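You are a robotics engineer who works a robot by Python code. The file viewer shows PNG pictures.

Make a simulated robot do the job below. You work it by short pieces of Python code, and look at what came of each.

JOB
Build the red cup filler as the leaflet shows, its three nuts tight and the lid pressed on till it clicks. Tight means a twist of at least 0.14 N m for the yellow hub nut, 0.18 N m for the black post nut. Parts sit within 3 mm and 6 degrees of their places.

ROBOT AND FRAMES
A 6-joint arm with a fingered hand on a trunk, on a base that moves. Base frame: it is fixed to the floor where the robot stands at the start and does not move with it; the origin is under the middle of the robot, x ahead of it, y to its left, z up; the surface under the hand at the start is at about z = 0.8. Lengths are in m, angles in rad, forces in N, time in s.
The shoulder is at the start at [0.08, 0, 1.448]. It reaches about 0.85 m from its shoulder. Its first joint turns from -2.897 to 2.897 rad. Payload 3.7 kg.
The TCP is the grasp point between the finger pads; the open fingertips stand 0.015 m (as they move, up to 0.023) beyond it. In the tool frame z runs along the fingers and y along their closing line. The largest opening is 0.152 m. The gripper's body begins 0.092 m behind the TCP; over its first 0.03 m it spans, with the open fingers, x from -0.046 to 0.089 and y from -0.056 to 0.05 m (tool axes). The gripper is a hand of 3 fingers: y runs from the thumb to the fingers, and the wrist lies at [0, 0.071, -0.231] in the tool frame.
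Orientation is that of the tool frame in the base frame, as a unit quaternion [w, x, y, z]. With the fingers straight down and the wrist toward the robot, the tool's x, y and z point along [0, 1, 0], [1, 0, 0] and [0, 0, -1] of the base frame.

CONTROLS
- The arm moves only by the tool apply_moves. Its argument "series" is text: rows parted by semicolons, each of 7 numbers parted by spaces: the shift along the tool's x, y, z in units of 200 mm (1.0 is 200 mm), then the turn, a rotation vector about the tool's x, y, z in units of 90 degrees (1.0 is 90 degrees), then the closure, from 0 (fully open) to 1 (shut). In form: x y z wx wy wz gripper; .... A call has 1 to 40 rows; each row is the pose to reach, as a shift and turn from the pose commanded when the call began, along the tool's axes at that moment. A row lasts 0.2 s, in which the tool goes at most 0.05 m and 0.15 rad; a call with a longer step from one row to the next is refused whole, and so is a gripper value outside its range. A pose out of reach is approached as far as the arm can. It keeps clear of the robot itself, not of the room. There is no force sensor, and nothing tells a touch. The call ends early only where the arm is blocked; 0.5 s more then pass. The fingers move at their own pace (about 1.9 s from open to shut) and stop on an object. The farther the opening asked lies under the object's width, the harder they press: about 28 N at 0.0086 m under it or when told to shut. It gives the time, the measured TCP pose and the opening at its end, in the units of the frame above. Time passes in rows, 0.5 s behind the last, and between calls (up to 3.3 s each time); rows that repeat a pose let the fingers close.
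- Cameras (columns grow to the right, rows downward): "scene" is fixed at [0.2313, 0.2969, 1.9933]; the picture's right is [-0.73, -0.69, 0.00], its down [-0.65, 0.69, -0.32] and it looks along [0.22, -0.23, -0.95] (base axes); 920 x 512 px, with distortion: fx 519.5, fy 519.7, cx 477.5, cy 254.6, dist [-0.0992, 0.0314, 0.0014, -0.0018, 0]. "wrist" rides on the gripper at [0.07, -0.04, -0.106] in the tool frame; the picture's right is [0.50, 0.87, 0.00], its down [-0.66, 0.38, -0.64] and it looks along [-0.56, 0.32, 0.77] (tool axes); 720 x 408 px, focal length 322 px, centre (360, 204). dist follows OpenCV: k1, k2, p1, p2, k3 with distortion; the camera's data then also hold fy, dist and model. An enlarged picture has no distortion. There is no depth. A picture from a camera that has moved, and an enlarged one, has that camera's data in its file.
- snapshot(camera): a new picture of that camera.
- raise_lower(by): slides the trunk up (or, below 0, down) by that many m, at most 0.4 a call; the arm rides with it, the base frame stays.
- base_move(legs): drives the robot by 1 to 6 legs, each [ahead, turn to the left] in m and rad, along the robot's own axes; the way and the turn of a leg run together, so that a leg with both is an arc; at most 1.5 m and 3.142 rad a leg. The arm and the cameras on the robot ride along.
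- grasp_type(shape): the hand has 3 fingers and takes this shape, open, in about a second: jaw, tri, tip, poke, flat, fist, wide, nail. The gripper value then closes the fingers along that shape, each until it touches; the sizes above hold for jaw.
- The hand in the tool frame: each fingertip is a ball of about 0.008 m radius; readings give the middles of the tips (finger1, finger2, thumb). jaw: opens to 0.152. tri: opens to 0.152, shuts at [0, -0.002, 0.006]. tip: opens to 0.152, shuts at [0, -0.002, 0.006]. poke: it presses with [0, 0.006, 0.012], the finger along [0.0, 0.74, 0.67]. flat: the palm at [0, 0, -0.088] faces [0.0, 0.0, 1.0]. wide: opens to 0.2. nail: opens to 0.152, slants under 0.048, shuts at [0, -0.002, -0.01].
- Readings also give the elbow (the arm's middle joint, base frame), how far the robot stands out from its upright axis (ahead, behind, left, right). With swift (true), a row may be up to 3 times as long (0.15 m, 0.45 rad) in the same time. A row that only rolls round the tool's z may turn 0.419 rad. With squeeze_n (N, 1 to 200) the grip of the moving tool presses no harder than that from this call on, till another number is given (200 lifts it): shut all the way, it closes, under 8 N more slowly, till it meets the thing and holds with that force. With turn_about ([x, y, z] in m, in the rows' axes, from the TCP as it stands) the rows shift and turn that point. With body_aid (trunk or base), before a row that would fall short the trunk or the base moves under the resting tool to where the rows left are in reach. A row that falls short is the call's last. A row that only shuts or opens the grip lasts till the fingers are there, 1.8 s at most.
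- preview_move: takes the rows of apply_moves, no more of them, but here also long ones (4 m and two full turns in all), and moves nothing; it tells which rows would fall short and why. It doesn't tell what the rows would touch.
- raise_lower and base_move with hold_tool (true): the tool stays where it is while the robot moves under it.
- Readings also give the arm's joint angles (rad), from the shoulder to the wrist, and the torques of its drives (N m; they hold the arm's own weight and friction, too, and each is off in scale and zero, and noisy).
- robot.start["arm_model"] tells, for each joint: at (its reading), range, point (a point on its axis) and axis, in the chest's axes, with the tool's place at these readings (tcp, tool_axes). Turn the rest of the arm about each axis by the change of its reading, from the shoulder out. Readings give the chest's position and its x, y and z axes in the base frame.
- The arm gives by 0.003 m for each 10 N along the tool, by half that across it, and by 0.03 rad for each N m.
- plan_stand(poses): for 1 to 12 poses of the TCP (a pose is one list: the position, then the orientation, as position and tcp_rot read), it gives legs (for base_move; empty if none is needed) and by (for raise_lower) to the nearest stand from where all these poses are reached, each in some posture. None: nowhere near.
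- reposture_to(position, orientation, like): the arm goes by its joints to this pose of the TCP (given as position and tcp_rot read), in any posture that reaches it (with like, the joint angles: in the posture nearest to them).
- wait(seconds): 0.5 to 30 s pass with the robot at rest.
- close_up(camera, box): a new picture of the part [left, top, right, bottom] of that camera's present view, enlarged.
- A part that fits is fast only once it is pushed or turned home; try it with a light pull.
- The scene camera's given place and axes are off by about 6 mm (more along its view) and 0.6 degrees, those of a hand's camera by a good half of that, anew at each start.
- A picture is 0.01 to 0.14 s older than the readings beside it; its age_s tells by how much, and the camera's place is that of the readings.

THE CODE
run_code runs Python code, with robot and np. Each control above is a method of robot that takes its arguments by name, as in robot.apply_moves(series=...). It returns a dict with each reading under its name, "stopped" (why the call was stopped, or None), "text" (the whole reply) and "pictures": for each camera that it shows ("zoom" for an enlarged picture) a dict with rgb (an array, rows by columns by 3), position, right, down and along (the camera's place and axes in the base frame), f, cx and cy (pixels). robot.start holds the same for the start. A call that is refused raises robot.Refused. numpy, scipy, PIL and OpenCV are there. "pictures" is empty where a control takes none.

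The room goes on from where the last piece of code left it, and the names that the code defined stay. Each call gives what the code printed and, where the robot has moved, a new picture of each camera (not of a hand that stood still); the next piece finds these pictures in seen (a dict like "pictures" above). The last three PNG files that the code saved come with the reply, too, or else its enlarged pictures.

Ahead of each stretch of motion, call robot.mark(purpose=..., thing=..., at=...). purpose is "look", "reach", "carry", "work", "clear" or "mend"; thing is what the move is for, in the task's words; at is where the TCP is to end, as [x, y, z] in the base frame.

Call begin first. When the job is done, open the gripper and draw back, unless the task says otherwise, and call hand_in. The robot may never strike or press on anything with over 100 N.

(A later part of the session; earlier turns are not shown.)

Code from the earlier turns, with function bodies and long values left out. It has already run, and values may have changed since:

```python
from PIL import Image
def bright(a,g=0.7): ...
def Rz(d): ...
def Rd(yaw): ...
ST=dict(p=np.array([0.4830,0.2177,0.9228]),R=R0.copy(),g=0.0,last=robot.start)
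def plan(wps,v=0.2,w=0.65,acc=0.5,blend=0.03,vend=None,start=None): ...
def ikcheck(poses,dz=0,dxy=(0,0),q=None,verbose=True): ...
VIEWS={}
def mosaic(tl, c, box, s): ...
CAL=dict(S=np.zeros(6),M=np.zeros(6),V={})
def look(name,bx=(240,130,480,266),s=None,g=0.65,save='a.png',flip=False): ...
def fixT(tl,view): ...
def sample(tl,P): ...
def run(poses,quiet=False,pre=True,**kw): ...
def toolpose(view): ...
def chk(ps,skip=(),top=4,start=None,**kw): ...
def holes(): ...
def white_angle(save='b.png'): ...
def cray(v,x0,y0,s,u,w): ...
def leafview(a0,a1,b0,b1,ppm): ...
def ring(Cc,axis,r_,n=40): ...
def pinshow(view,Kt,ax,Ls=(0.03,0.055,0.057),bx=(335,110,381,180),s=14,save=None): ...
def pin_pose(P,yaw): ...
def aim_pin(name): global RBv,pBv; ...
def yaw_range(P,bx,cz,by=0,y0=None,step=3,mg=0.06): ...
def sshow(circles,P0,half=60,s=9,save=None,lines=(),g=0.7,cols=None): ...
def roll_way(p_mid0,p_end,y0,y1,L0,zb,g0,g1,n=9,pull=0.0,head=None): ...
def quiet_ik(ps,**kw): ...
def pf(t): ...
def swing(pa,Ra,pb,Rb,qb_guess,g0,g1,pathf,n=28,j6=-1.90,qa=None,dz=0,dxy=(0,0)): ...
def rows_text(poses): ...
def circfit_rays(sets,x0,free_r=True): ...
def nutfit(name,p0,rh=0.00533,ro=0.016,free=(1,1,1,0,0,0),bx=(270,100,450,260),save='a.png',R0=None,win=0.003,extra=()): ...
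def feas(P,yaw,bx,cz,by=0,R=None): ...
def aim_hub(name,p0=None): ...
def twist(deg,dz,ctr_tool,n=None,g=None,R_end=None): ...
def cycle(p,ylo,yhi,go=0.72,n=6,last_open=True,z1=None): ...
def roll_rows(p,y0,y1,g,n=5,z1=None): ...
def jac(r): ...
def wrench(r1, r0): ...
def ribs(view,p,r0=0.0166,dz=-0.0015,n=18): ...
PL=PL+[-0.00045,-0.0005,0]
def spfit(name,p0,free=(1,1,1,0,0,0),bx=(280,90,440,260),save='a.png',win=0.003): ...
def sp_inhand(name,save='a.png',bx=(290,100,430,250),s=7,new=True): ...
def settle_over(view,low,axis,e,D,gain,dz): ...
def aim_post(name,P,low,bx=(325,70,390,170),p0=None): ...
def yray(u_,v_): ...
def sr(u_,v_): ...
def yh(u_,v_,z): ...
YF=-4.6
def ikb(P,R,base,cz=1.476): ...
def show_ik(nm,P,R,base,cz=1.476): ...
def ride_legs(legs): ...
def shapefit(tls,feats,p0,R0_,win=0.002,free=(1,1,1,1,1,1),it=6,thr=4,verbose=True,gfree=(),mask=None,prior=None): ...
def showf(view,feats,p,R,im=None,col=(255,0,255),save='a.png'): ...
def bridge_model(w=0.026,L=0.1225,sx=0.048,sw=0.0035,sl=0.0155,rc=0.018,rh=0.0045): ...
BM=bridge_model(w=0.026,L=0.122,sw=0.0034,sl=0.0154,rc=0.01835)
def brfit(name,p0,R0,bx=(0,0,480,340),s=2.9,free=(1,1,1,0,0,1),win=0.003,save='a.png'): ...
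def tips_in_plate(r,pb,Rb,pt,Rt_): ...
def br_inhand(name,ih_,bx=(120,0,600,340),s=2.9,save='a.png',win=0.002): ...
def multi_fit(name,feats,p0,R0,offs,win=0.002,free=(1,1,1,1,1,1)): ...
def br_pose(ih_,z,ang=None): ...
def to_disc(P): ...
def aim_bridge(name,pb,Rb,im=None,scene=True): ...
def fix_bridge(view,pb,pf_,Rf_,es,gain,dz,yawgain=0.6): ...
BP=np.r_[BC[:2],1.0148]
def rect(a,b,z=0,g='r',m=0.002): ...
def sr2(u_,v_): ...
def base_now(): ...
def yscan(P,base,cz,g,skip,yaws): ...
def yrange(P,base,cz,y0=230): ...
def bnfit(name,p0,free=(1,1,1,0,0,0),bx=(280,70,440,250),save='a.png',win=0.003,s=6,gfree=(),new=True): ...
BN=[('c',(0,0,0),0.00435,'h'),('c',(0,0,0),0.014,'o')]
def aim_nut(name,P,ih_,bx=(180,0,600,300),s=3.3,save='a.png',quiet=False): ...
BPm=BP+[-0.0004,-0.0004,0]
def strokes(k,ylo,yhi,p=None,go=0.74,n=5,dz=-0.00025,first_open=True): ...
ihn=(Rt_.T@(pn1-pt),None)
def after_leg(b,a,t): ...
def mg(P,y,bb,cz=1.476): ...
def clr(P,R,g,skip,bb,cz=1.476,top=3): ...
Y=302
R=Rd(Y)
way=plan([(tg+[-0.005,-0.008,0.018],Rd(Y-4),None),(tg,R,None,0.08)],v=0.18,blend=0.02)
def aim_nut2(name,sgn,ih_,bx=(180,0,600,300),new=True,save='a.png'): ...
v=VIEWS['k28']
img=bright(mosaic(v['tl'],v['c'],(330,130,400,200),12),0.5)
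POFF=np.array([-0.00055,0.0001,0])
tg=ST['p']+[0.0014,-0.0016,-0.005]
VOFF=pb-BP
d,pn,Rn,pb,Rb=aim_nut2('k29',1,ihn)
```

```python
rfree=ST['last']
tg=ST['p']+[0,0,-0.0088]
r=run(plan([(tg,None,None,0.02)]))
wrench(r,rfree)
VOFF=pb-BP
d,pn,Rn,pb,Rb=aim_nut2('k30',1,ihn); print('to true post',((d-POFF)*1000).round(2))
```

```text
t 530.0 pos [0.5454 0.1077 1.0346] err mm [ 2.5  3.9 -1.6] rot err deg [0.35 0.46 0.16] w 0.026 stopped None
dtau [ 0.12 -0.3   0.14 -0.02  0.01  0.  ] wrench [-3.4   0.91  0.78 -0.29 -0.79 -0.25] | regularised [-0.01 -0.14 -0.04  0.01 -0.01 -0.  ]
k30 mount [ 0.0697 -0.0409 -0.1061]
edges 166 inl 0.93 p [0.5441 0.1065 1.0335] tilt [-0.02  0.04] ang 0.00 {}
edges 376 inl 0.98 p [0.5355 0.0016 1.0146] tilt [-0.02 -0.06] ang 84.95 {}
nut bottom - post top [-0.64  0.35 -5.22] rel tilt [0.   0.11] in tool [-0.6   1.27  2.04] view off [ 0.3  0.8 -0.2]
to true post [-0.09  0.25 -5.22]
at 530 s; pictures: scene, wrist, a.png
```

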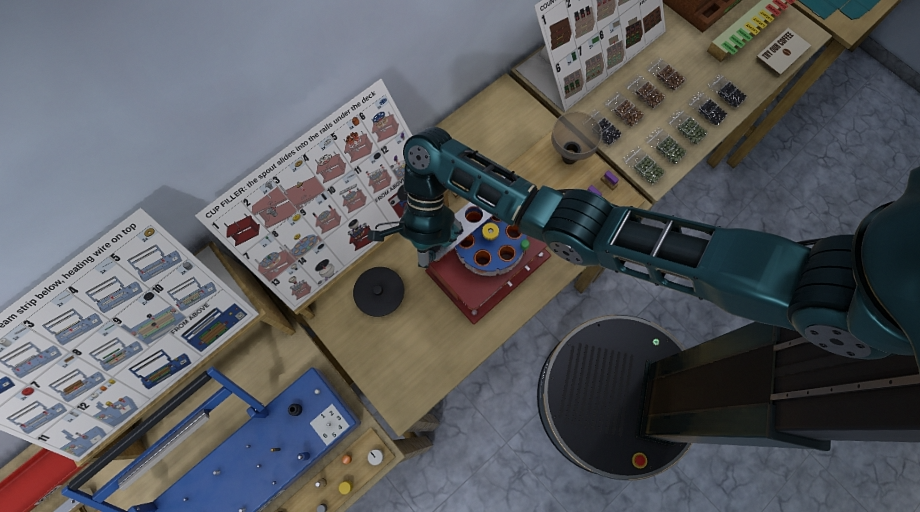

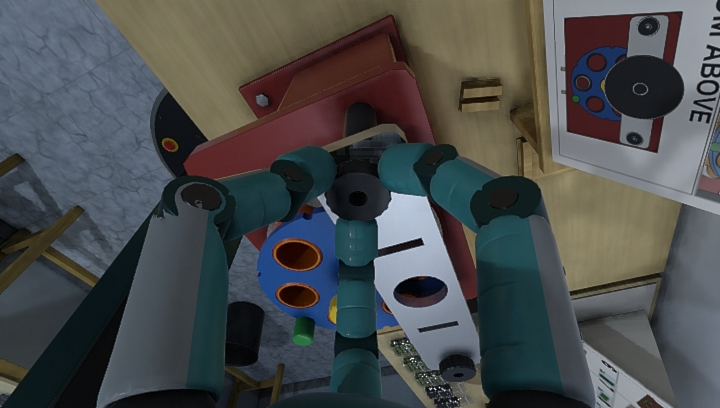

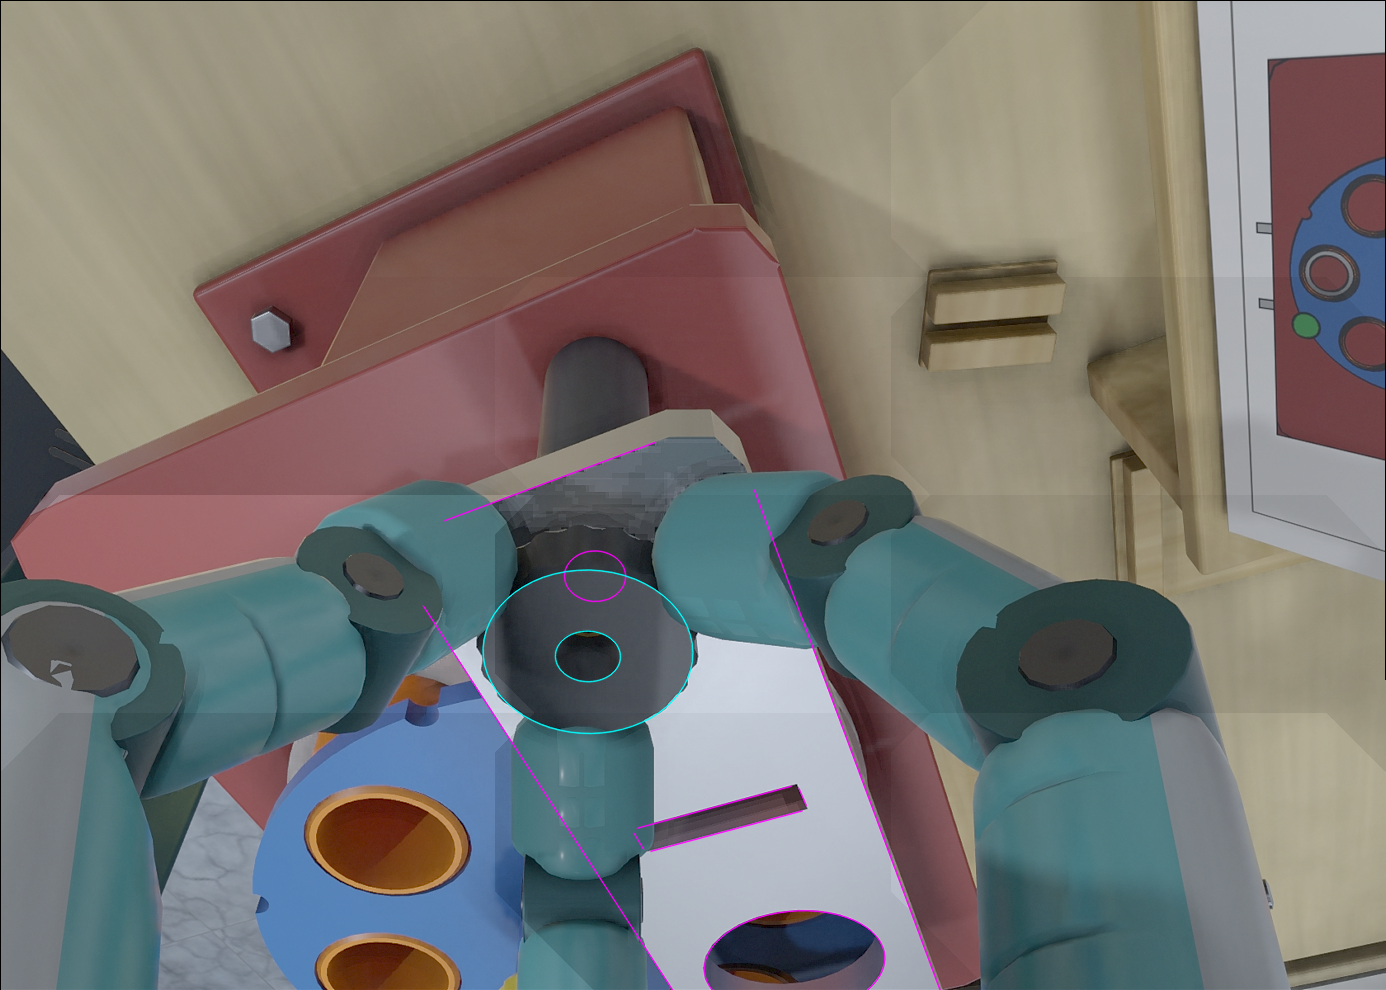

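```python
robot.mark(purpose='work',thing='second black post nut',at=[0.5437,0.1055,1.032])
rows=twist(-(302-213),-0.0009,np.array([-0.0006,0.0013,0.002]),n=7)
rows+=[(rows[-1][0],rows[-1][1],0.74)]
r=run(rows); print(r['joint angles'],ST['p'])
VOFF=pb-BP
d,pn,Rn,pb,Rb=aim_nut2('k31',1,(np.array([0,0,0.002]),),bx=(120,0,540,300)); print('to true post',((d-POFF)*1000).round(2))
```

```text
t 532.6 pos [0.5454 0.1068 1.0368] err mm [0.9 4.2 1.5] rot err deg [0.33 0.6  0.28] w 0.0399 stopped None
[0.239, 0.538, 0.0, 1.415, 0.199, -1.285, 2.864] [0.5445 0.1026 1.0353]
k31 mount [ 0.0701 -0.0411 -0.1042]
edges 166 inl 0.96 p [0.5456 0.1081 1.0334] tilt [ 0.02 -0.11] ang -0.00 {}
edges 215 inl 0.96 p [0.5373 0.0032 1.0149] tilt [-0.12  0.03] ang 85.08 {}
nut bottom - post top [-0.63  0.25 -5.54] rel tilt [ 0.15 -0.15] in tool [-0.6   0.24  2.12] view off [2.1 2.4 0.1]
to true post [-0.08  0.15 -5.54]
at 533 s; pictures: scene, wrist, a.png
```

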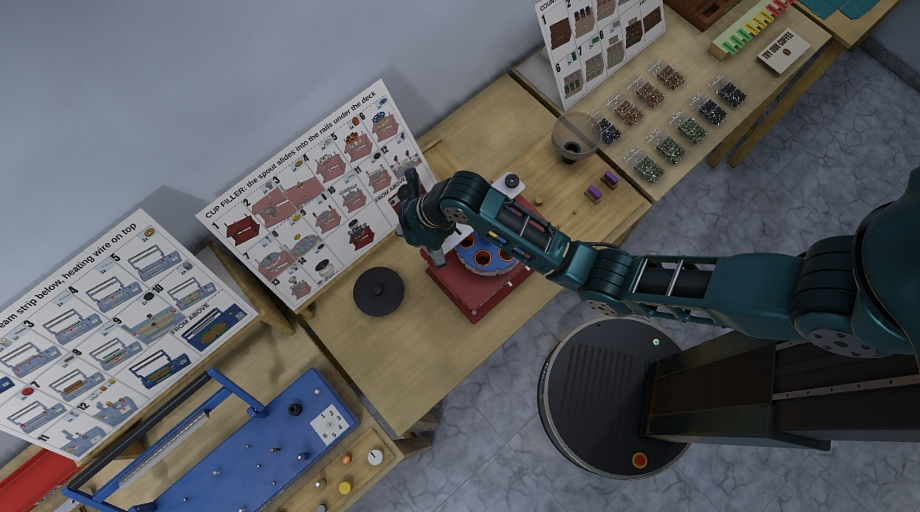

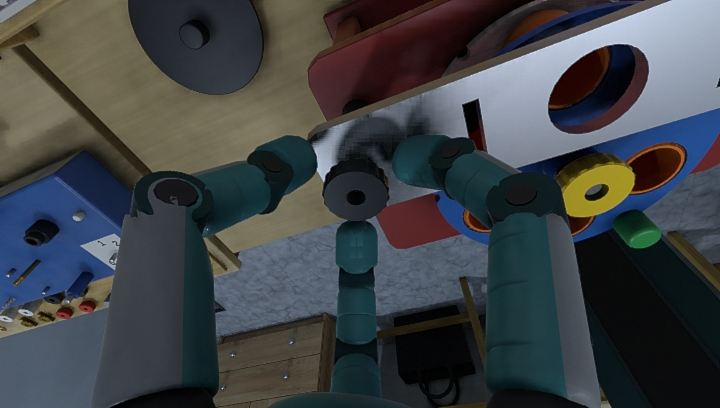

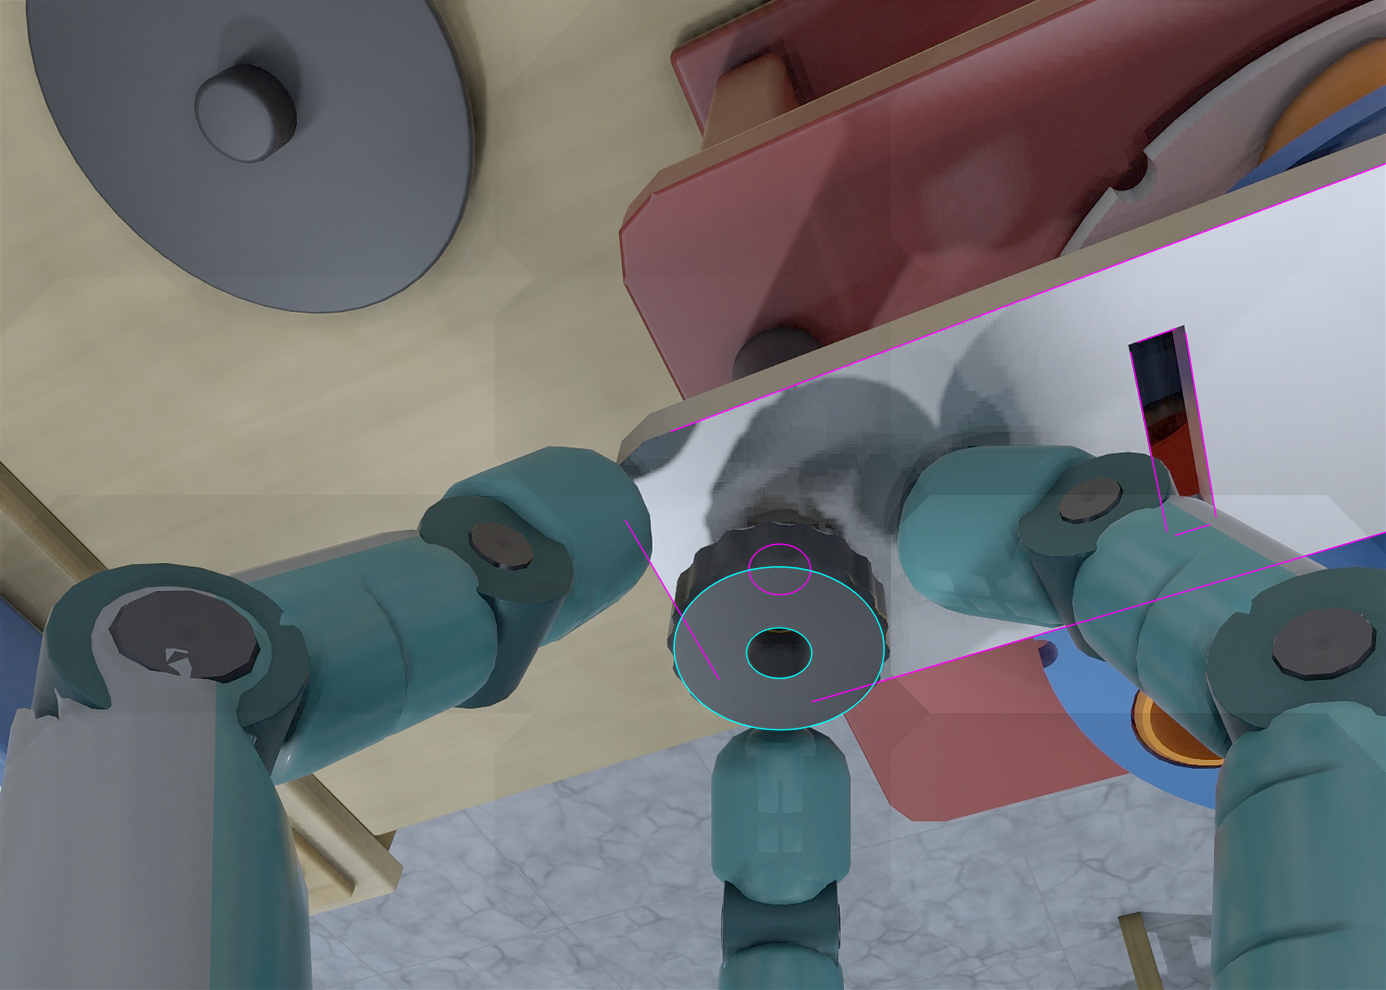

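```python
p=ST['p']+[0.0001,-0.0004,0]
r=run(strokes(3,213,316,p=p,n=6,dz=-0.00028,first_open=False))
print(r['joint torques'],r['fingertips'])
VOFF=pb-BP
d,pn,Rn,pb,Rb=aim_nut2('k32',1,(np.array([0,0,0.002]),),bx=(120,0,540,300),save=None)
if d[2]<-0.0062 and np.linalg.norm(d[:2]-POFF[:2])<0.001:
    r=run(strokes(3,213,316,n=6,dz=-0.00028))
    print(r['joint torques'],r['fingertips'])
    VOFF=pb-BP
    d,pn,Rn,pb,Rb=aim_nut2('k33',1,(np.array([0,0,0.002]),),bx=(120,0,540,300))
```

```text
t 545.5 pos [0.5445 0.1035 1.0333] err mm [-0.1  1.3 -1.2] rot err deg [0.07 0.47 0.32] w 0.0273 stopped None
t 546.1 pos [0.5444 0.1036 1.0335] err mm [-0.2  1.4 -1. ] rot err deg [0.47 0.39 0.54] w 0.0273 stopped None
[-1.13, 21.06, 0.92, 5.01, -0.29, 2.01, 0.02] [[0.0165, 0.0087, 0.0055], [-0.0173, 0.0104, 0.0062], [-0.0001, -0.0211, 0.0063]]
k32 mount [ 0.0679 -0.0407 -0.1067]
edges 166 inl 0.91 p [0.5441 0.1071 1.0324] tilt [-0.03 -0.02] ang -0.00 {}
edges 218 inl 0.99 p [0.5357 0.0024 1.0158] tilt [-0.71  0.14] ang 84.83 {}
nut bottom - post top [-0.98  0.16 -7.32] rel tilt [ 0.68 -0.16] in tool [-0.65 -1.05  2.43] view off [0.6 1.5 1. ]
t 560.0 pos [0.5454 0.1068 1.0334] err mm [ 0.8  4.6 -0.3] rot err deg [0.16 0.2  0.3 ] w 0.0236 stopped None
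t 560.9 pos [0.5453 0.1069 1.0333] err mm [ 0.7  4.7 -0.4] rot err deg [0.43 0.55 0.28] w 0.0235 stopped None
[-1.09, 18.27, 1.26, 3.39, -0.4, 0.87, -0.01] [[0.0162, 0.0102, 0.0068], [-0.018, 0.0099, 0.0062], [-0.0001, -0.0211, 0.0063]]
k33 mount [ 0.0711 -0.0401 -0.1054]
edges 166 inl 0.92 p [0.5451 0.1071 1.0307] tilt [ 0.2  -0.34] ang -0.00 {}
edges 228 inl 0.97 p [0.5372 0.0023 1.015 ] tilt [-0.54  0.01] ang 85.08 {}
nut bottom - post top [-1.08  0.24 -8.38] rel tilt [ 0.74 -0.35] in tool [-0.74 -0.21  2.81] view off [2.1 1.5 0.2]
at 561 s; pictures: scene, wrist, a.png
```

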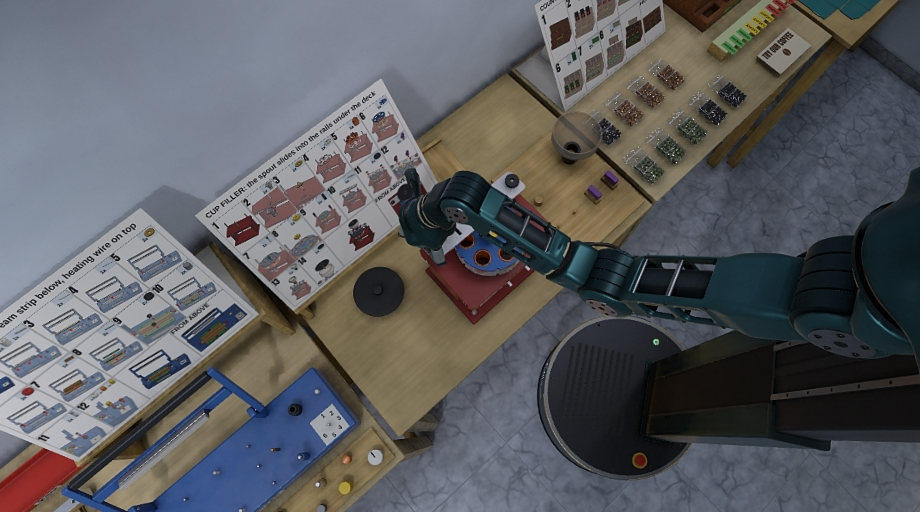

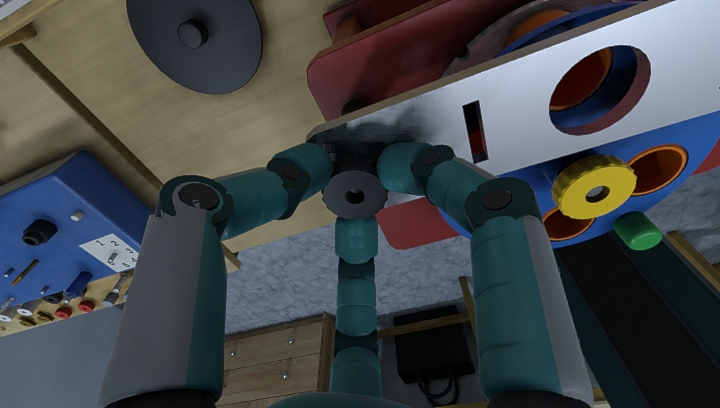

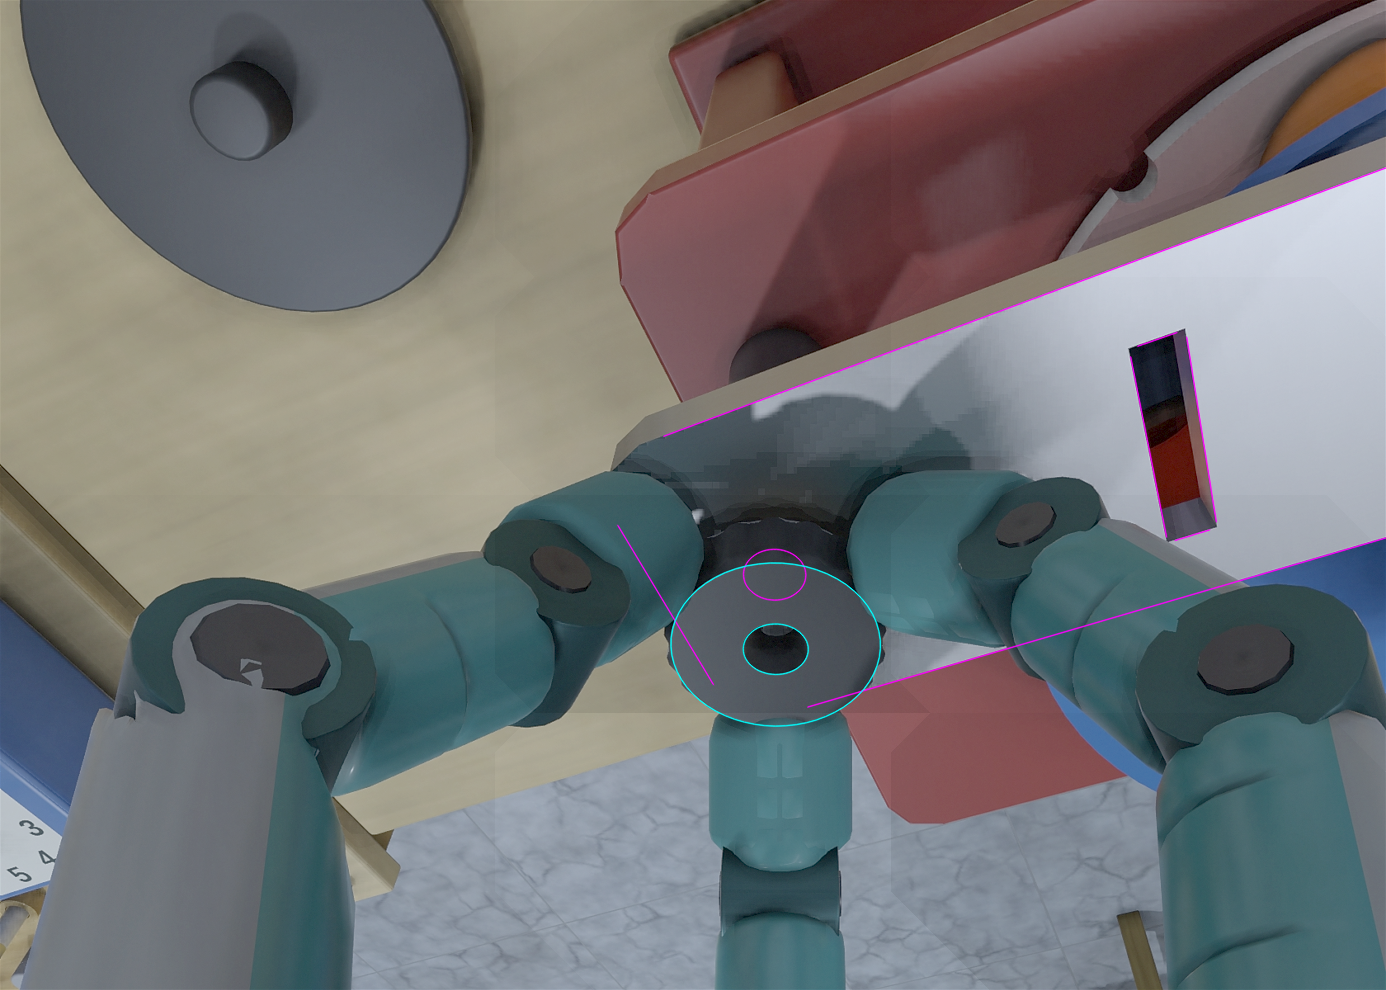

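```python
r=run(strokes(2,213,316,n=6,dz=-0.0003)); r=run(strokes(2,213,316,n=6,dz=-0.0003))
print(r['joint torques'],r['fingertips'],ST['p'])
VOFF=pb-BP
d,pn,Rn,pb,Rb=aim_nut2('k34',1,(np.array([0,0,0.003]),),bx=(120,0,540,300))
```

```text
t 570.8 pos [0.5447 0.1054 1.0329] err mm [ 0.1  3.2 -0.2] rot err deg [0.63 0.44 0.13] w 0.0256 stopped None
t 580.5 pos [0.5465 0.1064 1.0334] err mm [1.9 4.2 0.9] rot err deg [0.47 0.14 0.03] w 0.0228 stopped None
[-0.99, 19.0, 1.17, 3.59, -0.57, 1.36, -0.02] [[0.0177, 0.0099, 0.0064], [-0.0175, 0.01, 0.0062], [0.0003, -0.0206, 0.0071]] [0.5446 0.1022 1.0325]
k34 mount [ 0.0685 -0.0391 -0.1043]
edges 165 inl 0.90 p [0.5444 0.1074 1.0294] tilt [-0.02 -0.27] ang -0.00 {}
edges 228 inl 0.97 p [0.536  0.0026 1.0145] tilt [-0.19  0.07] ang 85.01 {}
nut bottom - post top [-0.7   0.25 -9.  ] rel tilt [ 0.17 -0.34] in tool [0.34 0.04 3.19] view off [ 0.9  1.7 -0.3]
at 580 s; pictures: scene, wrist, a.png
```

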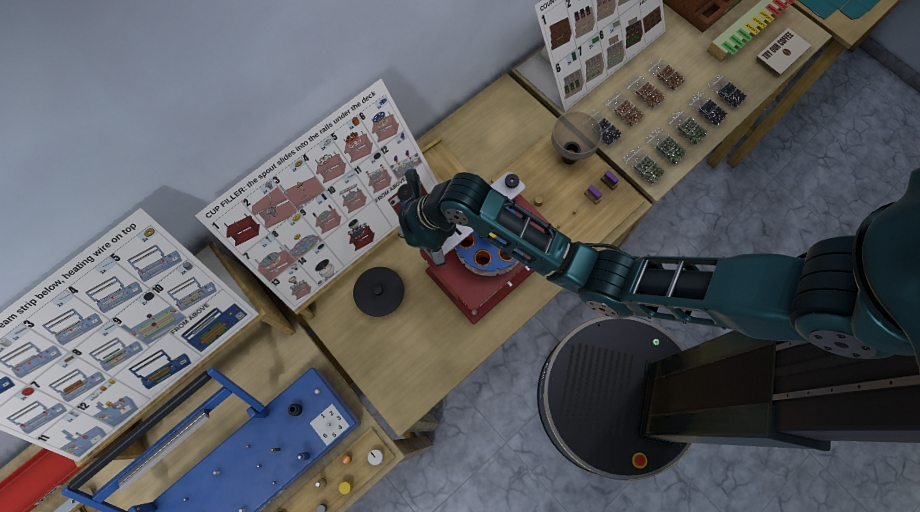

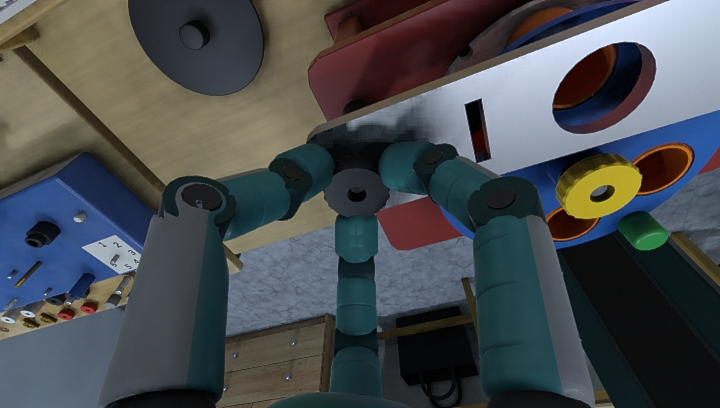

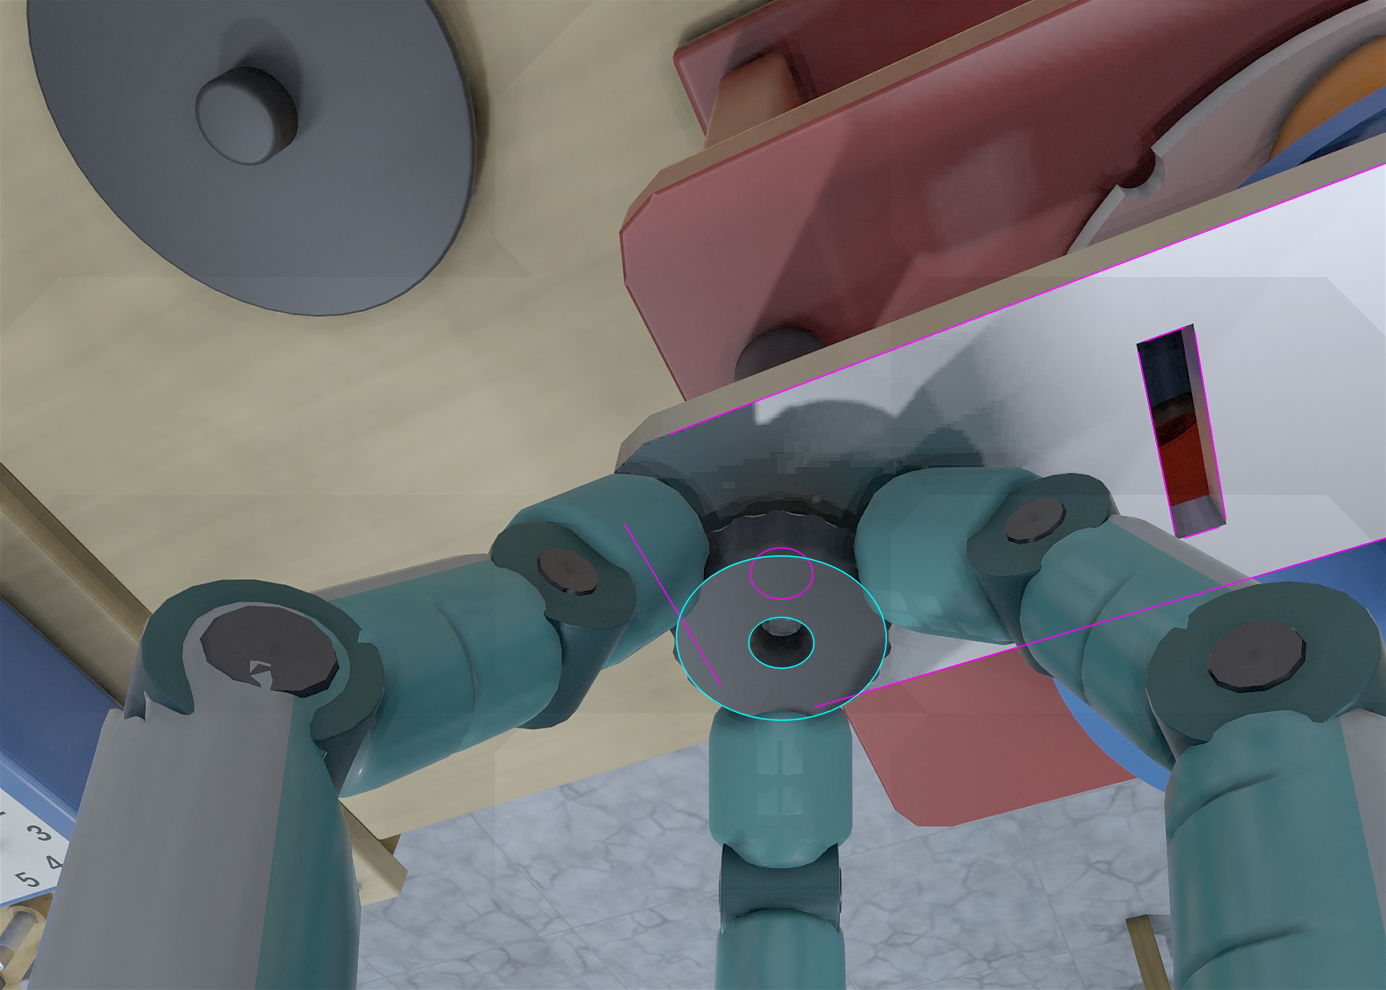

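```python
r=run(strokes(2,213,316,n=6,dz=-0.0002))
print(r['joint torques'])
p=ST['p'].copy()
r0=run([(p,Rd(213),0.74)])
rows=roll_rows(p,213,310,0.74,6)+[(p,Rd(310),1.0)]+roll_rows(p,310,216,1.0,8)
r1=run(rows,squeeze_n=26)
print(r1['joint torques'],r1['fingertips']); wrench(r1,r0)
VOFF=pb-BP
d,pn,Rn,pb,Rb=aim_nut2('k35',1,(np.array([0,0,0.003]),),bx=(120,0,540,300))
```

```text
t 590.1 pos [0.5447 0.1057 1.0318] err mm [ 0.1  3.5 -0.3] rot err deg [0.21 0.15 0.18] w 0.0248 stopped None
[-0.99, 18.97, 1.3, 3.66, -0.31, 1.37, 0.0]
t 591.2 pos [0.5458 0.1057 1.0325] err mm [1.2 3.5 0.4] rot err deg [0.16 0.3  0.44] w 0.0395 stopped None
t 595.5 pos [0.5459 0.1054 1.0312] err mm [ 1.3  3.2 -0.9] rot err deg [ 0.52  0.51 -0.  ] w 0.0252 stopped None
[-1.08, 20.08, 0.99, 4.3, -0.34, 0.84, -0.07] [[0.0174, 0.0107, 0.006], [-0.0183, 0.0101, 0.0054], [-0.0004, -0.0187, 0.0048]]
dtau [-0.11  2.25  0.96 -0.19  0.26 -0.19] wrench [ 2.31 -0.34  3.18 -0.22  0.53  0.05] | regularised [ 0.29 -0.88  2.97 -0.05  0.02  0.11]
k35 mount [ 0.0674 -0.0408 -0.1047]
edges 165 inl 0.90 p [0.5437 0.1089 1.0283] tilt [ 0.03 -0.19] ang -0.00 {}
edges 204 inl 0.95 p [0.5355 0.0041 1.0142] tilt [0.09 0.05] ang 85.13 {}
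nut bottom - post top [-0.76  0.22 -9.78] rel tilt [-0.06 -0.25] in tool [-0.76  0.32  2.47] view off [ 0.3  3.2 -0.6]
at 595 s; pictures: scene, wrist, a.png
```

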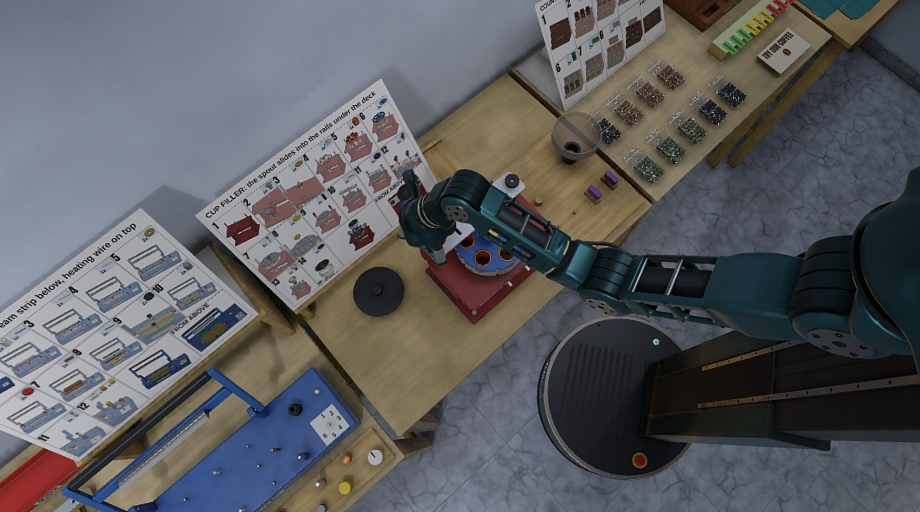

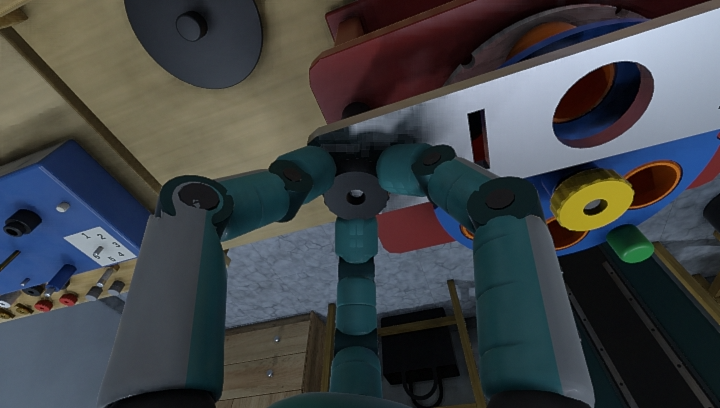

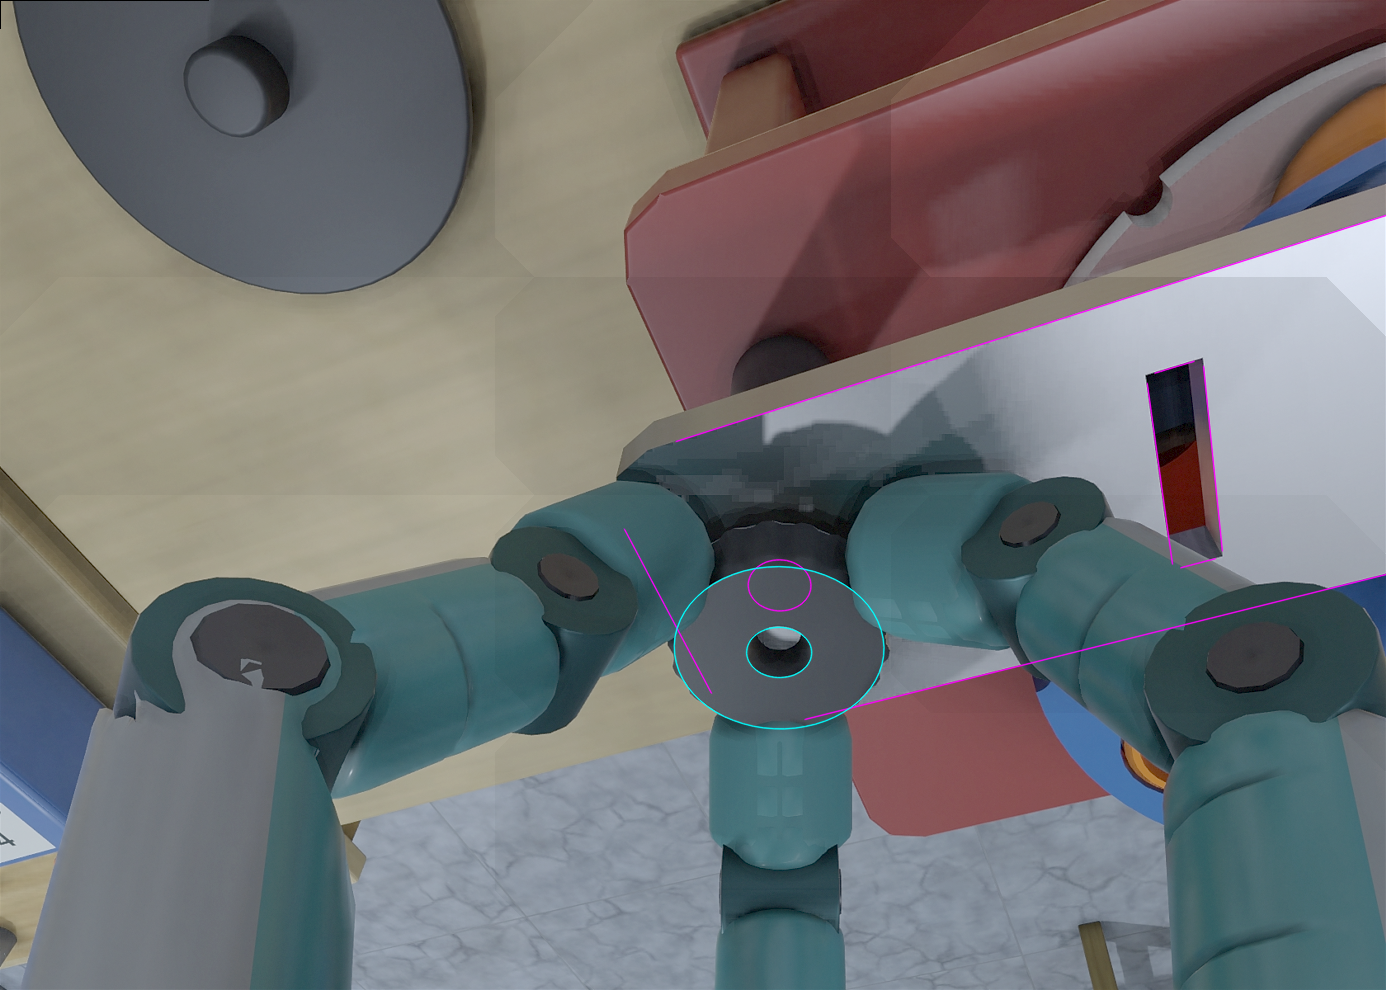

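```python
rows=[(p,Rd(216),0.74)]+roll_rows(p,216,310,0.74,6)+[(p,Rd(310),1.0)]+roll_rows(p,310,216,1.0,8)
r1=run(rows,squeeze_n=26)
print(r1['joint torques'],r1['fingertips']); wrench(r1,r0)
VOFF=pb-BP
d,pn,Rn,pb,Rb=aim_nut2('k36',1,(np.array([0,0,0.003]),),bx=(120,0,540,300))
```

```text
t 600.8 pos [0.5441 0.1039 1.0303] err mm [-0.5  1.7 -1.8] rot err deg [ 0.11  0.46 -0.1 ] w 0.0256 stopped None
[-2.08, 22.88, 1.37, 5.7, 0.07, 2.12, 0.18] [[0.0161, 0.0091, 0.0046], [-0.018, 0.0104, 0.0054], [0.0002, -0.0209, 0.0061]]
dtau [-1.11  5.05  2.36  0.22  1.54  0.06] wrench [ 6.72  1.35  4.82 -0.4   0.35 -0.29] | regularised [ 5.5   0.23  4.53 -0.07  0.02 -0.17]
k36 mount [ 0.0684 -0.0412 -0.1049]
edges 163 inl 0.89 p [0.544  0.1074 1.0276] tilt [0.03 0.1 ] ang -0.00 {}
edges 216 inl 0.94 p [0.5368 0.0029 1.0157] tilt [-1.15  0.28] ang 85.13 {}
nut bottom - post top [ -1.56  -0.16 -11.75] rel tilt [ 1.18 -0.18] in tool [-0.76 -1.29  2.32] view off [1.7 2.1 0.9]
at 601 s; pictures: scene, wrist, a.png
```

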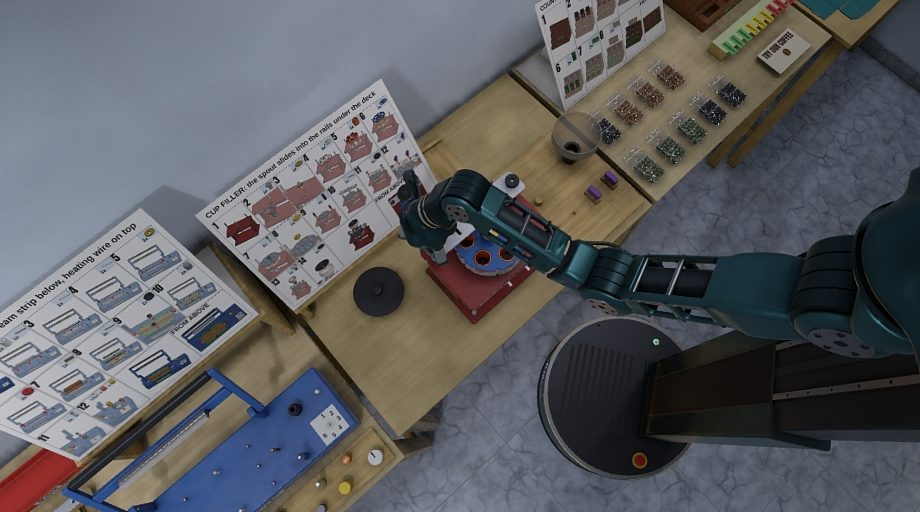

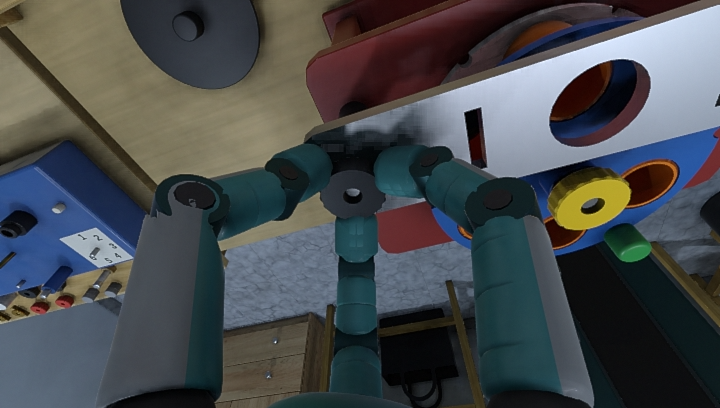

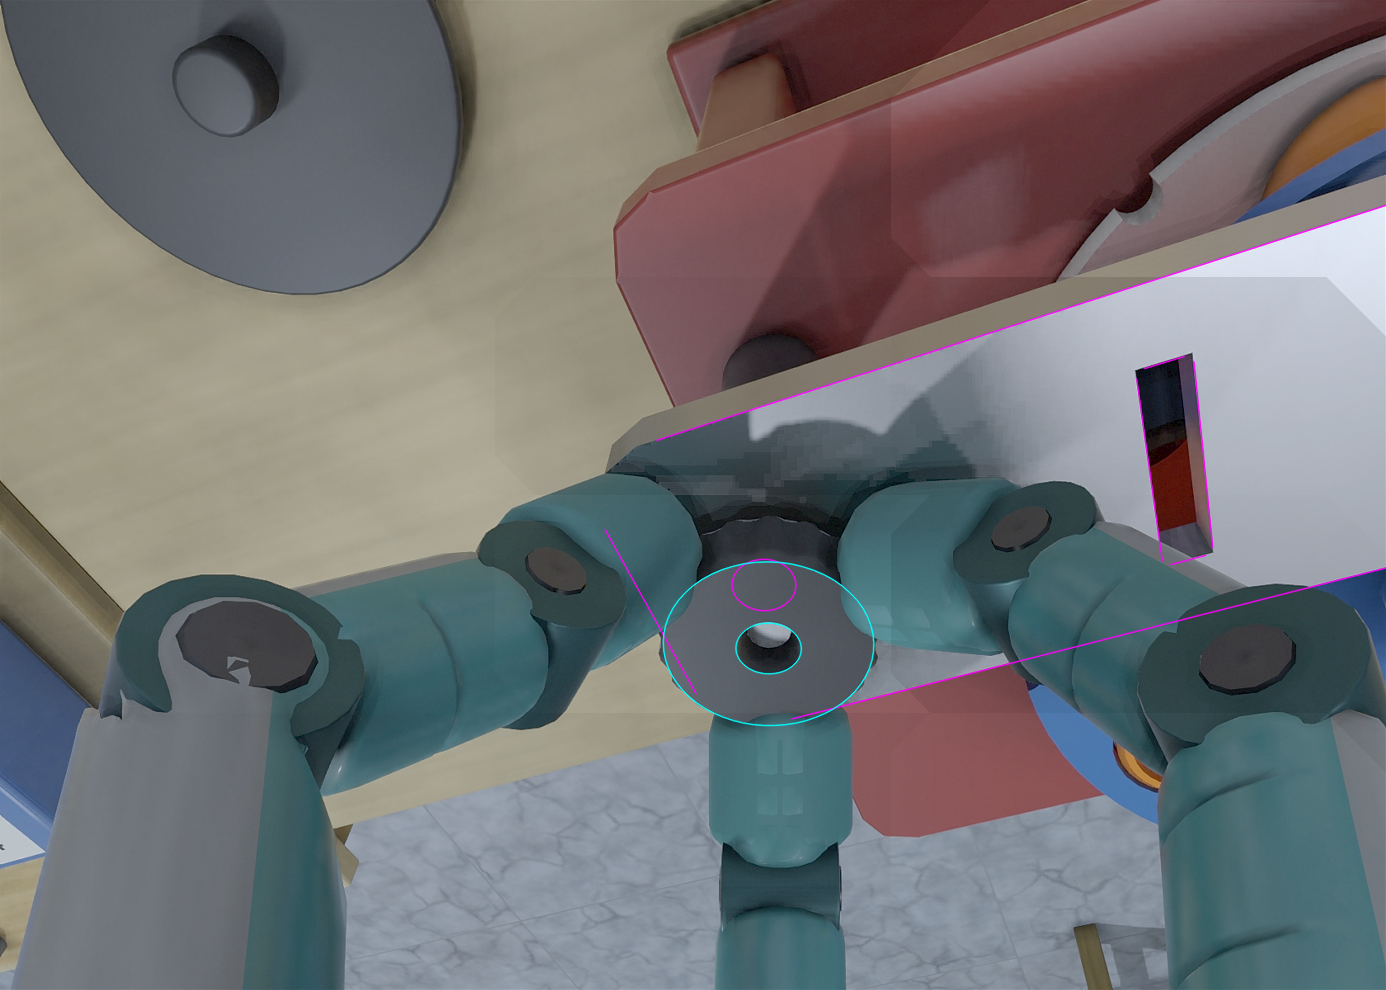

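```python
rows=[(p,Rd(216),0.74)]+roll_rows(p,216,275,0.74,4)+[(p,Rd(275),1.0)]+roll_rows(p,275,216,1.0,7)
r1=run(rows,squeeze_n=26)
print(r1['joint torques'],r1['fingertips']); wrench(r1,r0)
look('k37',(280,100,440,260),s=6,g=0.5)
```

```text
t 605.6 pos [0.5443 0.1064 1.0311] err mm [-0.3  4.2 -1. ] rot err deg [0.31 0.36 0.66] w 0.0274 stopped None
[-0.1, 18.91, 1.31, 4.13, -0.88, 1.36, 0.07] [[0.0171, 0.0103, 0.0047], [-0.0158, 0.0089, 0.0046], [0.0007, -0.0192, 0.0055]]
dtau [ 0.87  1.08  0.79 -0.73  0.78 -0.05] wrench [ 0.54 -0.77  0.45 -0.54 -0.4  -0.53] | regularised [ 2.49 -2.56  0.11 -0.07  0.01 -0.33]
k37 mount [ 0.0691 -0.0411 -0.1057]
at 606 s; pictures: scene, wrist, a.png
```

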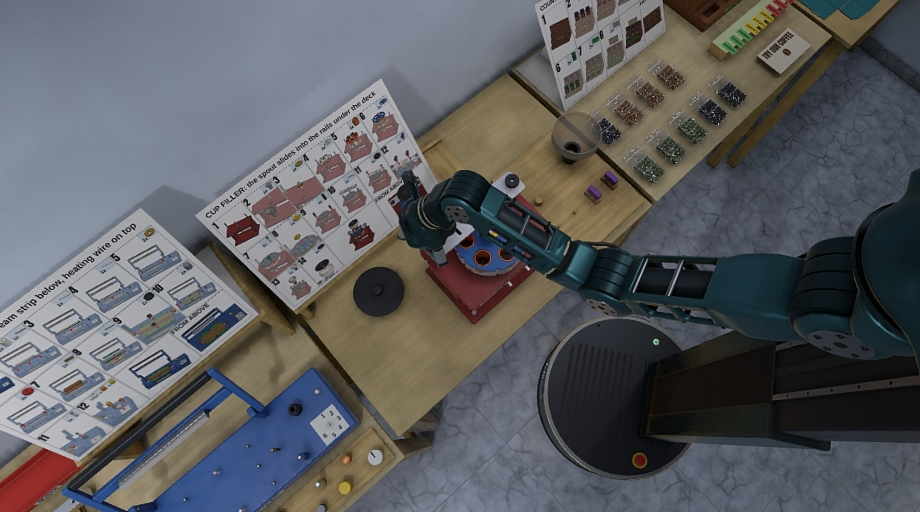

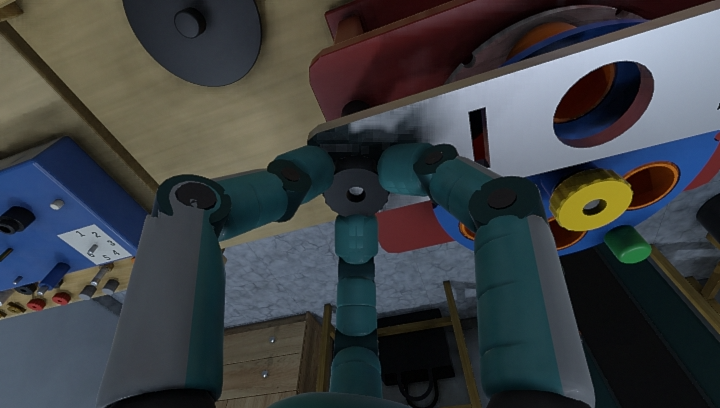

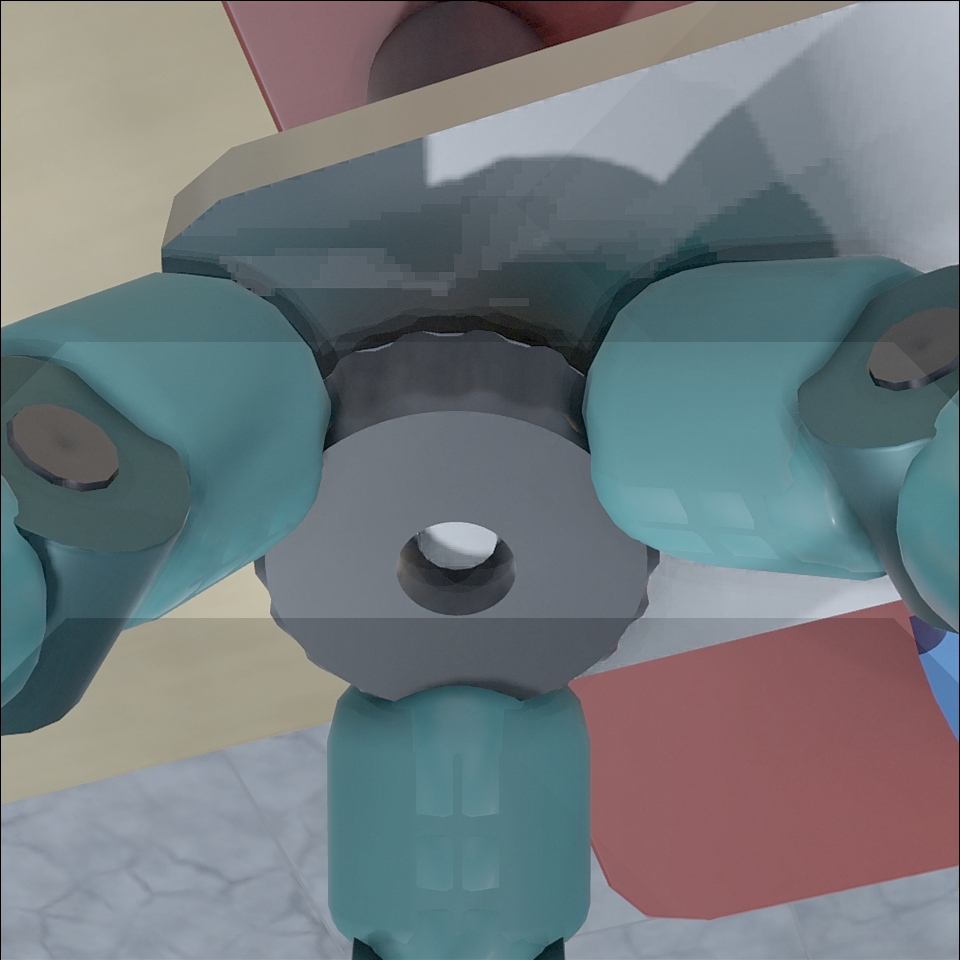

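```python
def nut_ribs(name):
    pn_,Rn_,pt,Rt_=bnfit(name,(np.array([0,0,0.0028]),),new=False,save=None)
    tl=fixT(VIEWS[name]['tl'],name); cam=tl[0]['position']; a0=np.arctan2(cam[1]-pn_[1],cam[0]-pn_[0])
    a=a0+np.radians(np.arange(-34,34,0.5)); out=[]
    for dz in (-0.004,-0.007,-0.010):
        P=pn_+np.stack([0.0147*np.cos(a),0.0147*np.sin(a),0*a+dz],1)
        I,ok=sample(tl,P[None]); s=I[0].sum(1); s=s-np.polyval(np.polyfit(a-a0,s,3),a-a0)
        z=(s*np.exp(1j*18*a)).sum(); out.append((round(np.degrees(np.angle(z))/18%20,1),round(abs(z)/np.abs(s).sum(),2)))
    return out
r0=run([(p,Rd(216),0.74)]); wrench(r1,r0)
rows=roll_rows(p,216,246,0.74,3)+[(p,Rd(246),1.0)]+roll_rows(p,246,216,1.0,5)
r2=run(rows,squeeze_n=26)
print(r2['joint torques'],r2['fingertips']); wrench(r2,r0)
look('k38',(280,100,440,260),s=6,g=0.5,save=None)
print(nut_ribs('k37'),nut_ribs('k38'))
Image.fromarray(np.concatenate([VIEWS['k37']['img'][250:760,200:720],VIEWS['k38']['img'][250:760,200:720]],1)).save('a.png')
```

```text
t 606.8 pos [0.5465 0.1043 1.0314] err mm [ 1.9  2.1 -0.7] rot err deg [0.05 0.36 0.25] w 0.0399 stopped None
dtau [ 1.29  1.03  1.06 -0.77  0.79 -0.05] wrench [-1.25 -1.19  1.09 -0.49 -0.77 -0.54] | regularised [ 2.18 -2.91  0.78 -0.05 -0.   -0.36]
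t 610.3 pos [0.546  0.1033 1.0307] err mm [ 1.4  1.1 -1.4] rot err deg [0.11 0.72 1.13] w 0.0258 stopped None
[-2.18, 19.33, 0.81, 4.34, 0.23, 1.14, 0.79] [[0.0136, 0.008, 0.0052], [-0.0175, 0.0107, 0.0059], [-0.0002, -0.0202, 0.0053]]
dtau [-0.79  1.45  1.27  0.34  0.57  0.67] wrench [-0.82  3.21  3.   -0.32 -0.52 -0.78] | regularised [ 1.51  2.07  2.76 -0.03 -0.   -0.66]
k38 mount [ 0.0694 -0.0394 -0.1048]
edges 158 inl 0.90 p [0.5445 0.108  1.0286] tilt [0. 0.] ang 0.00 {}
nut - tcp [ 0.32 -0.07 -2.95] in tool [ 0.27 -0.22  2.94] tool lean [ 0.26 -0.32]
edges 157 inl 0.89 p [0.5441 0.1061 1.0277] tilt [0. 0.] ang 0.00 {}
nut - tcp [-0.37  2.78 -2.53] in tool [-2.42 -1.41  2.53] tool lean [ 0.67 -0.1 ]
[(np.float64(11.0), np.float64(0.54)), (np.float64(8.4), np.float64(0.44)), (np.float64(6.8), np.float64(0.33))] [(np.float64(11.7), np.float64(0.51)), (np.float64(11.0), np.float64(0.5)), (np.float64(10.2), np.float64(0.47))]
at 610 s; pictures: scene, wrist, a.png
```

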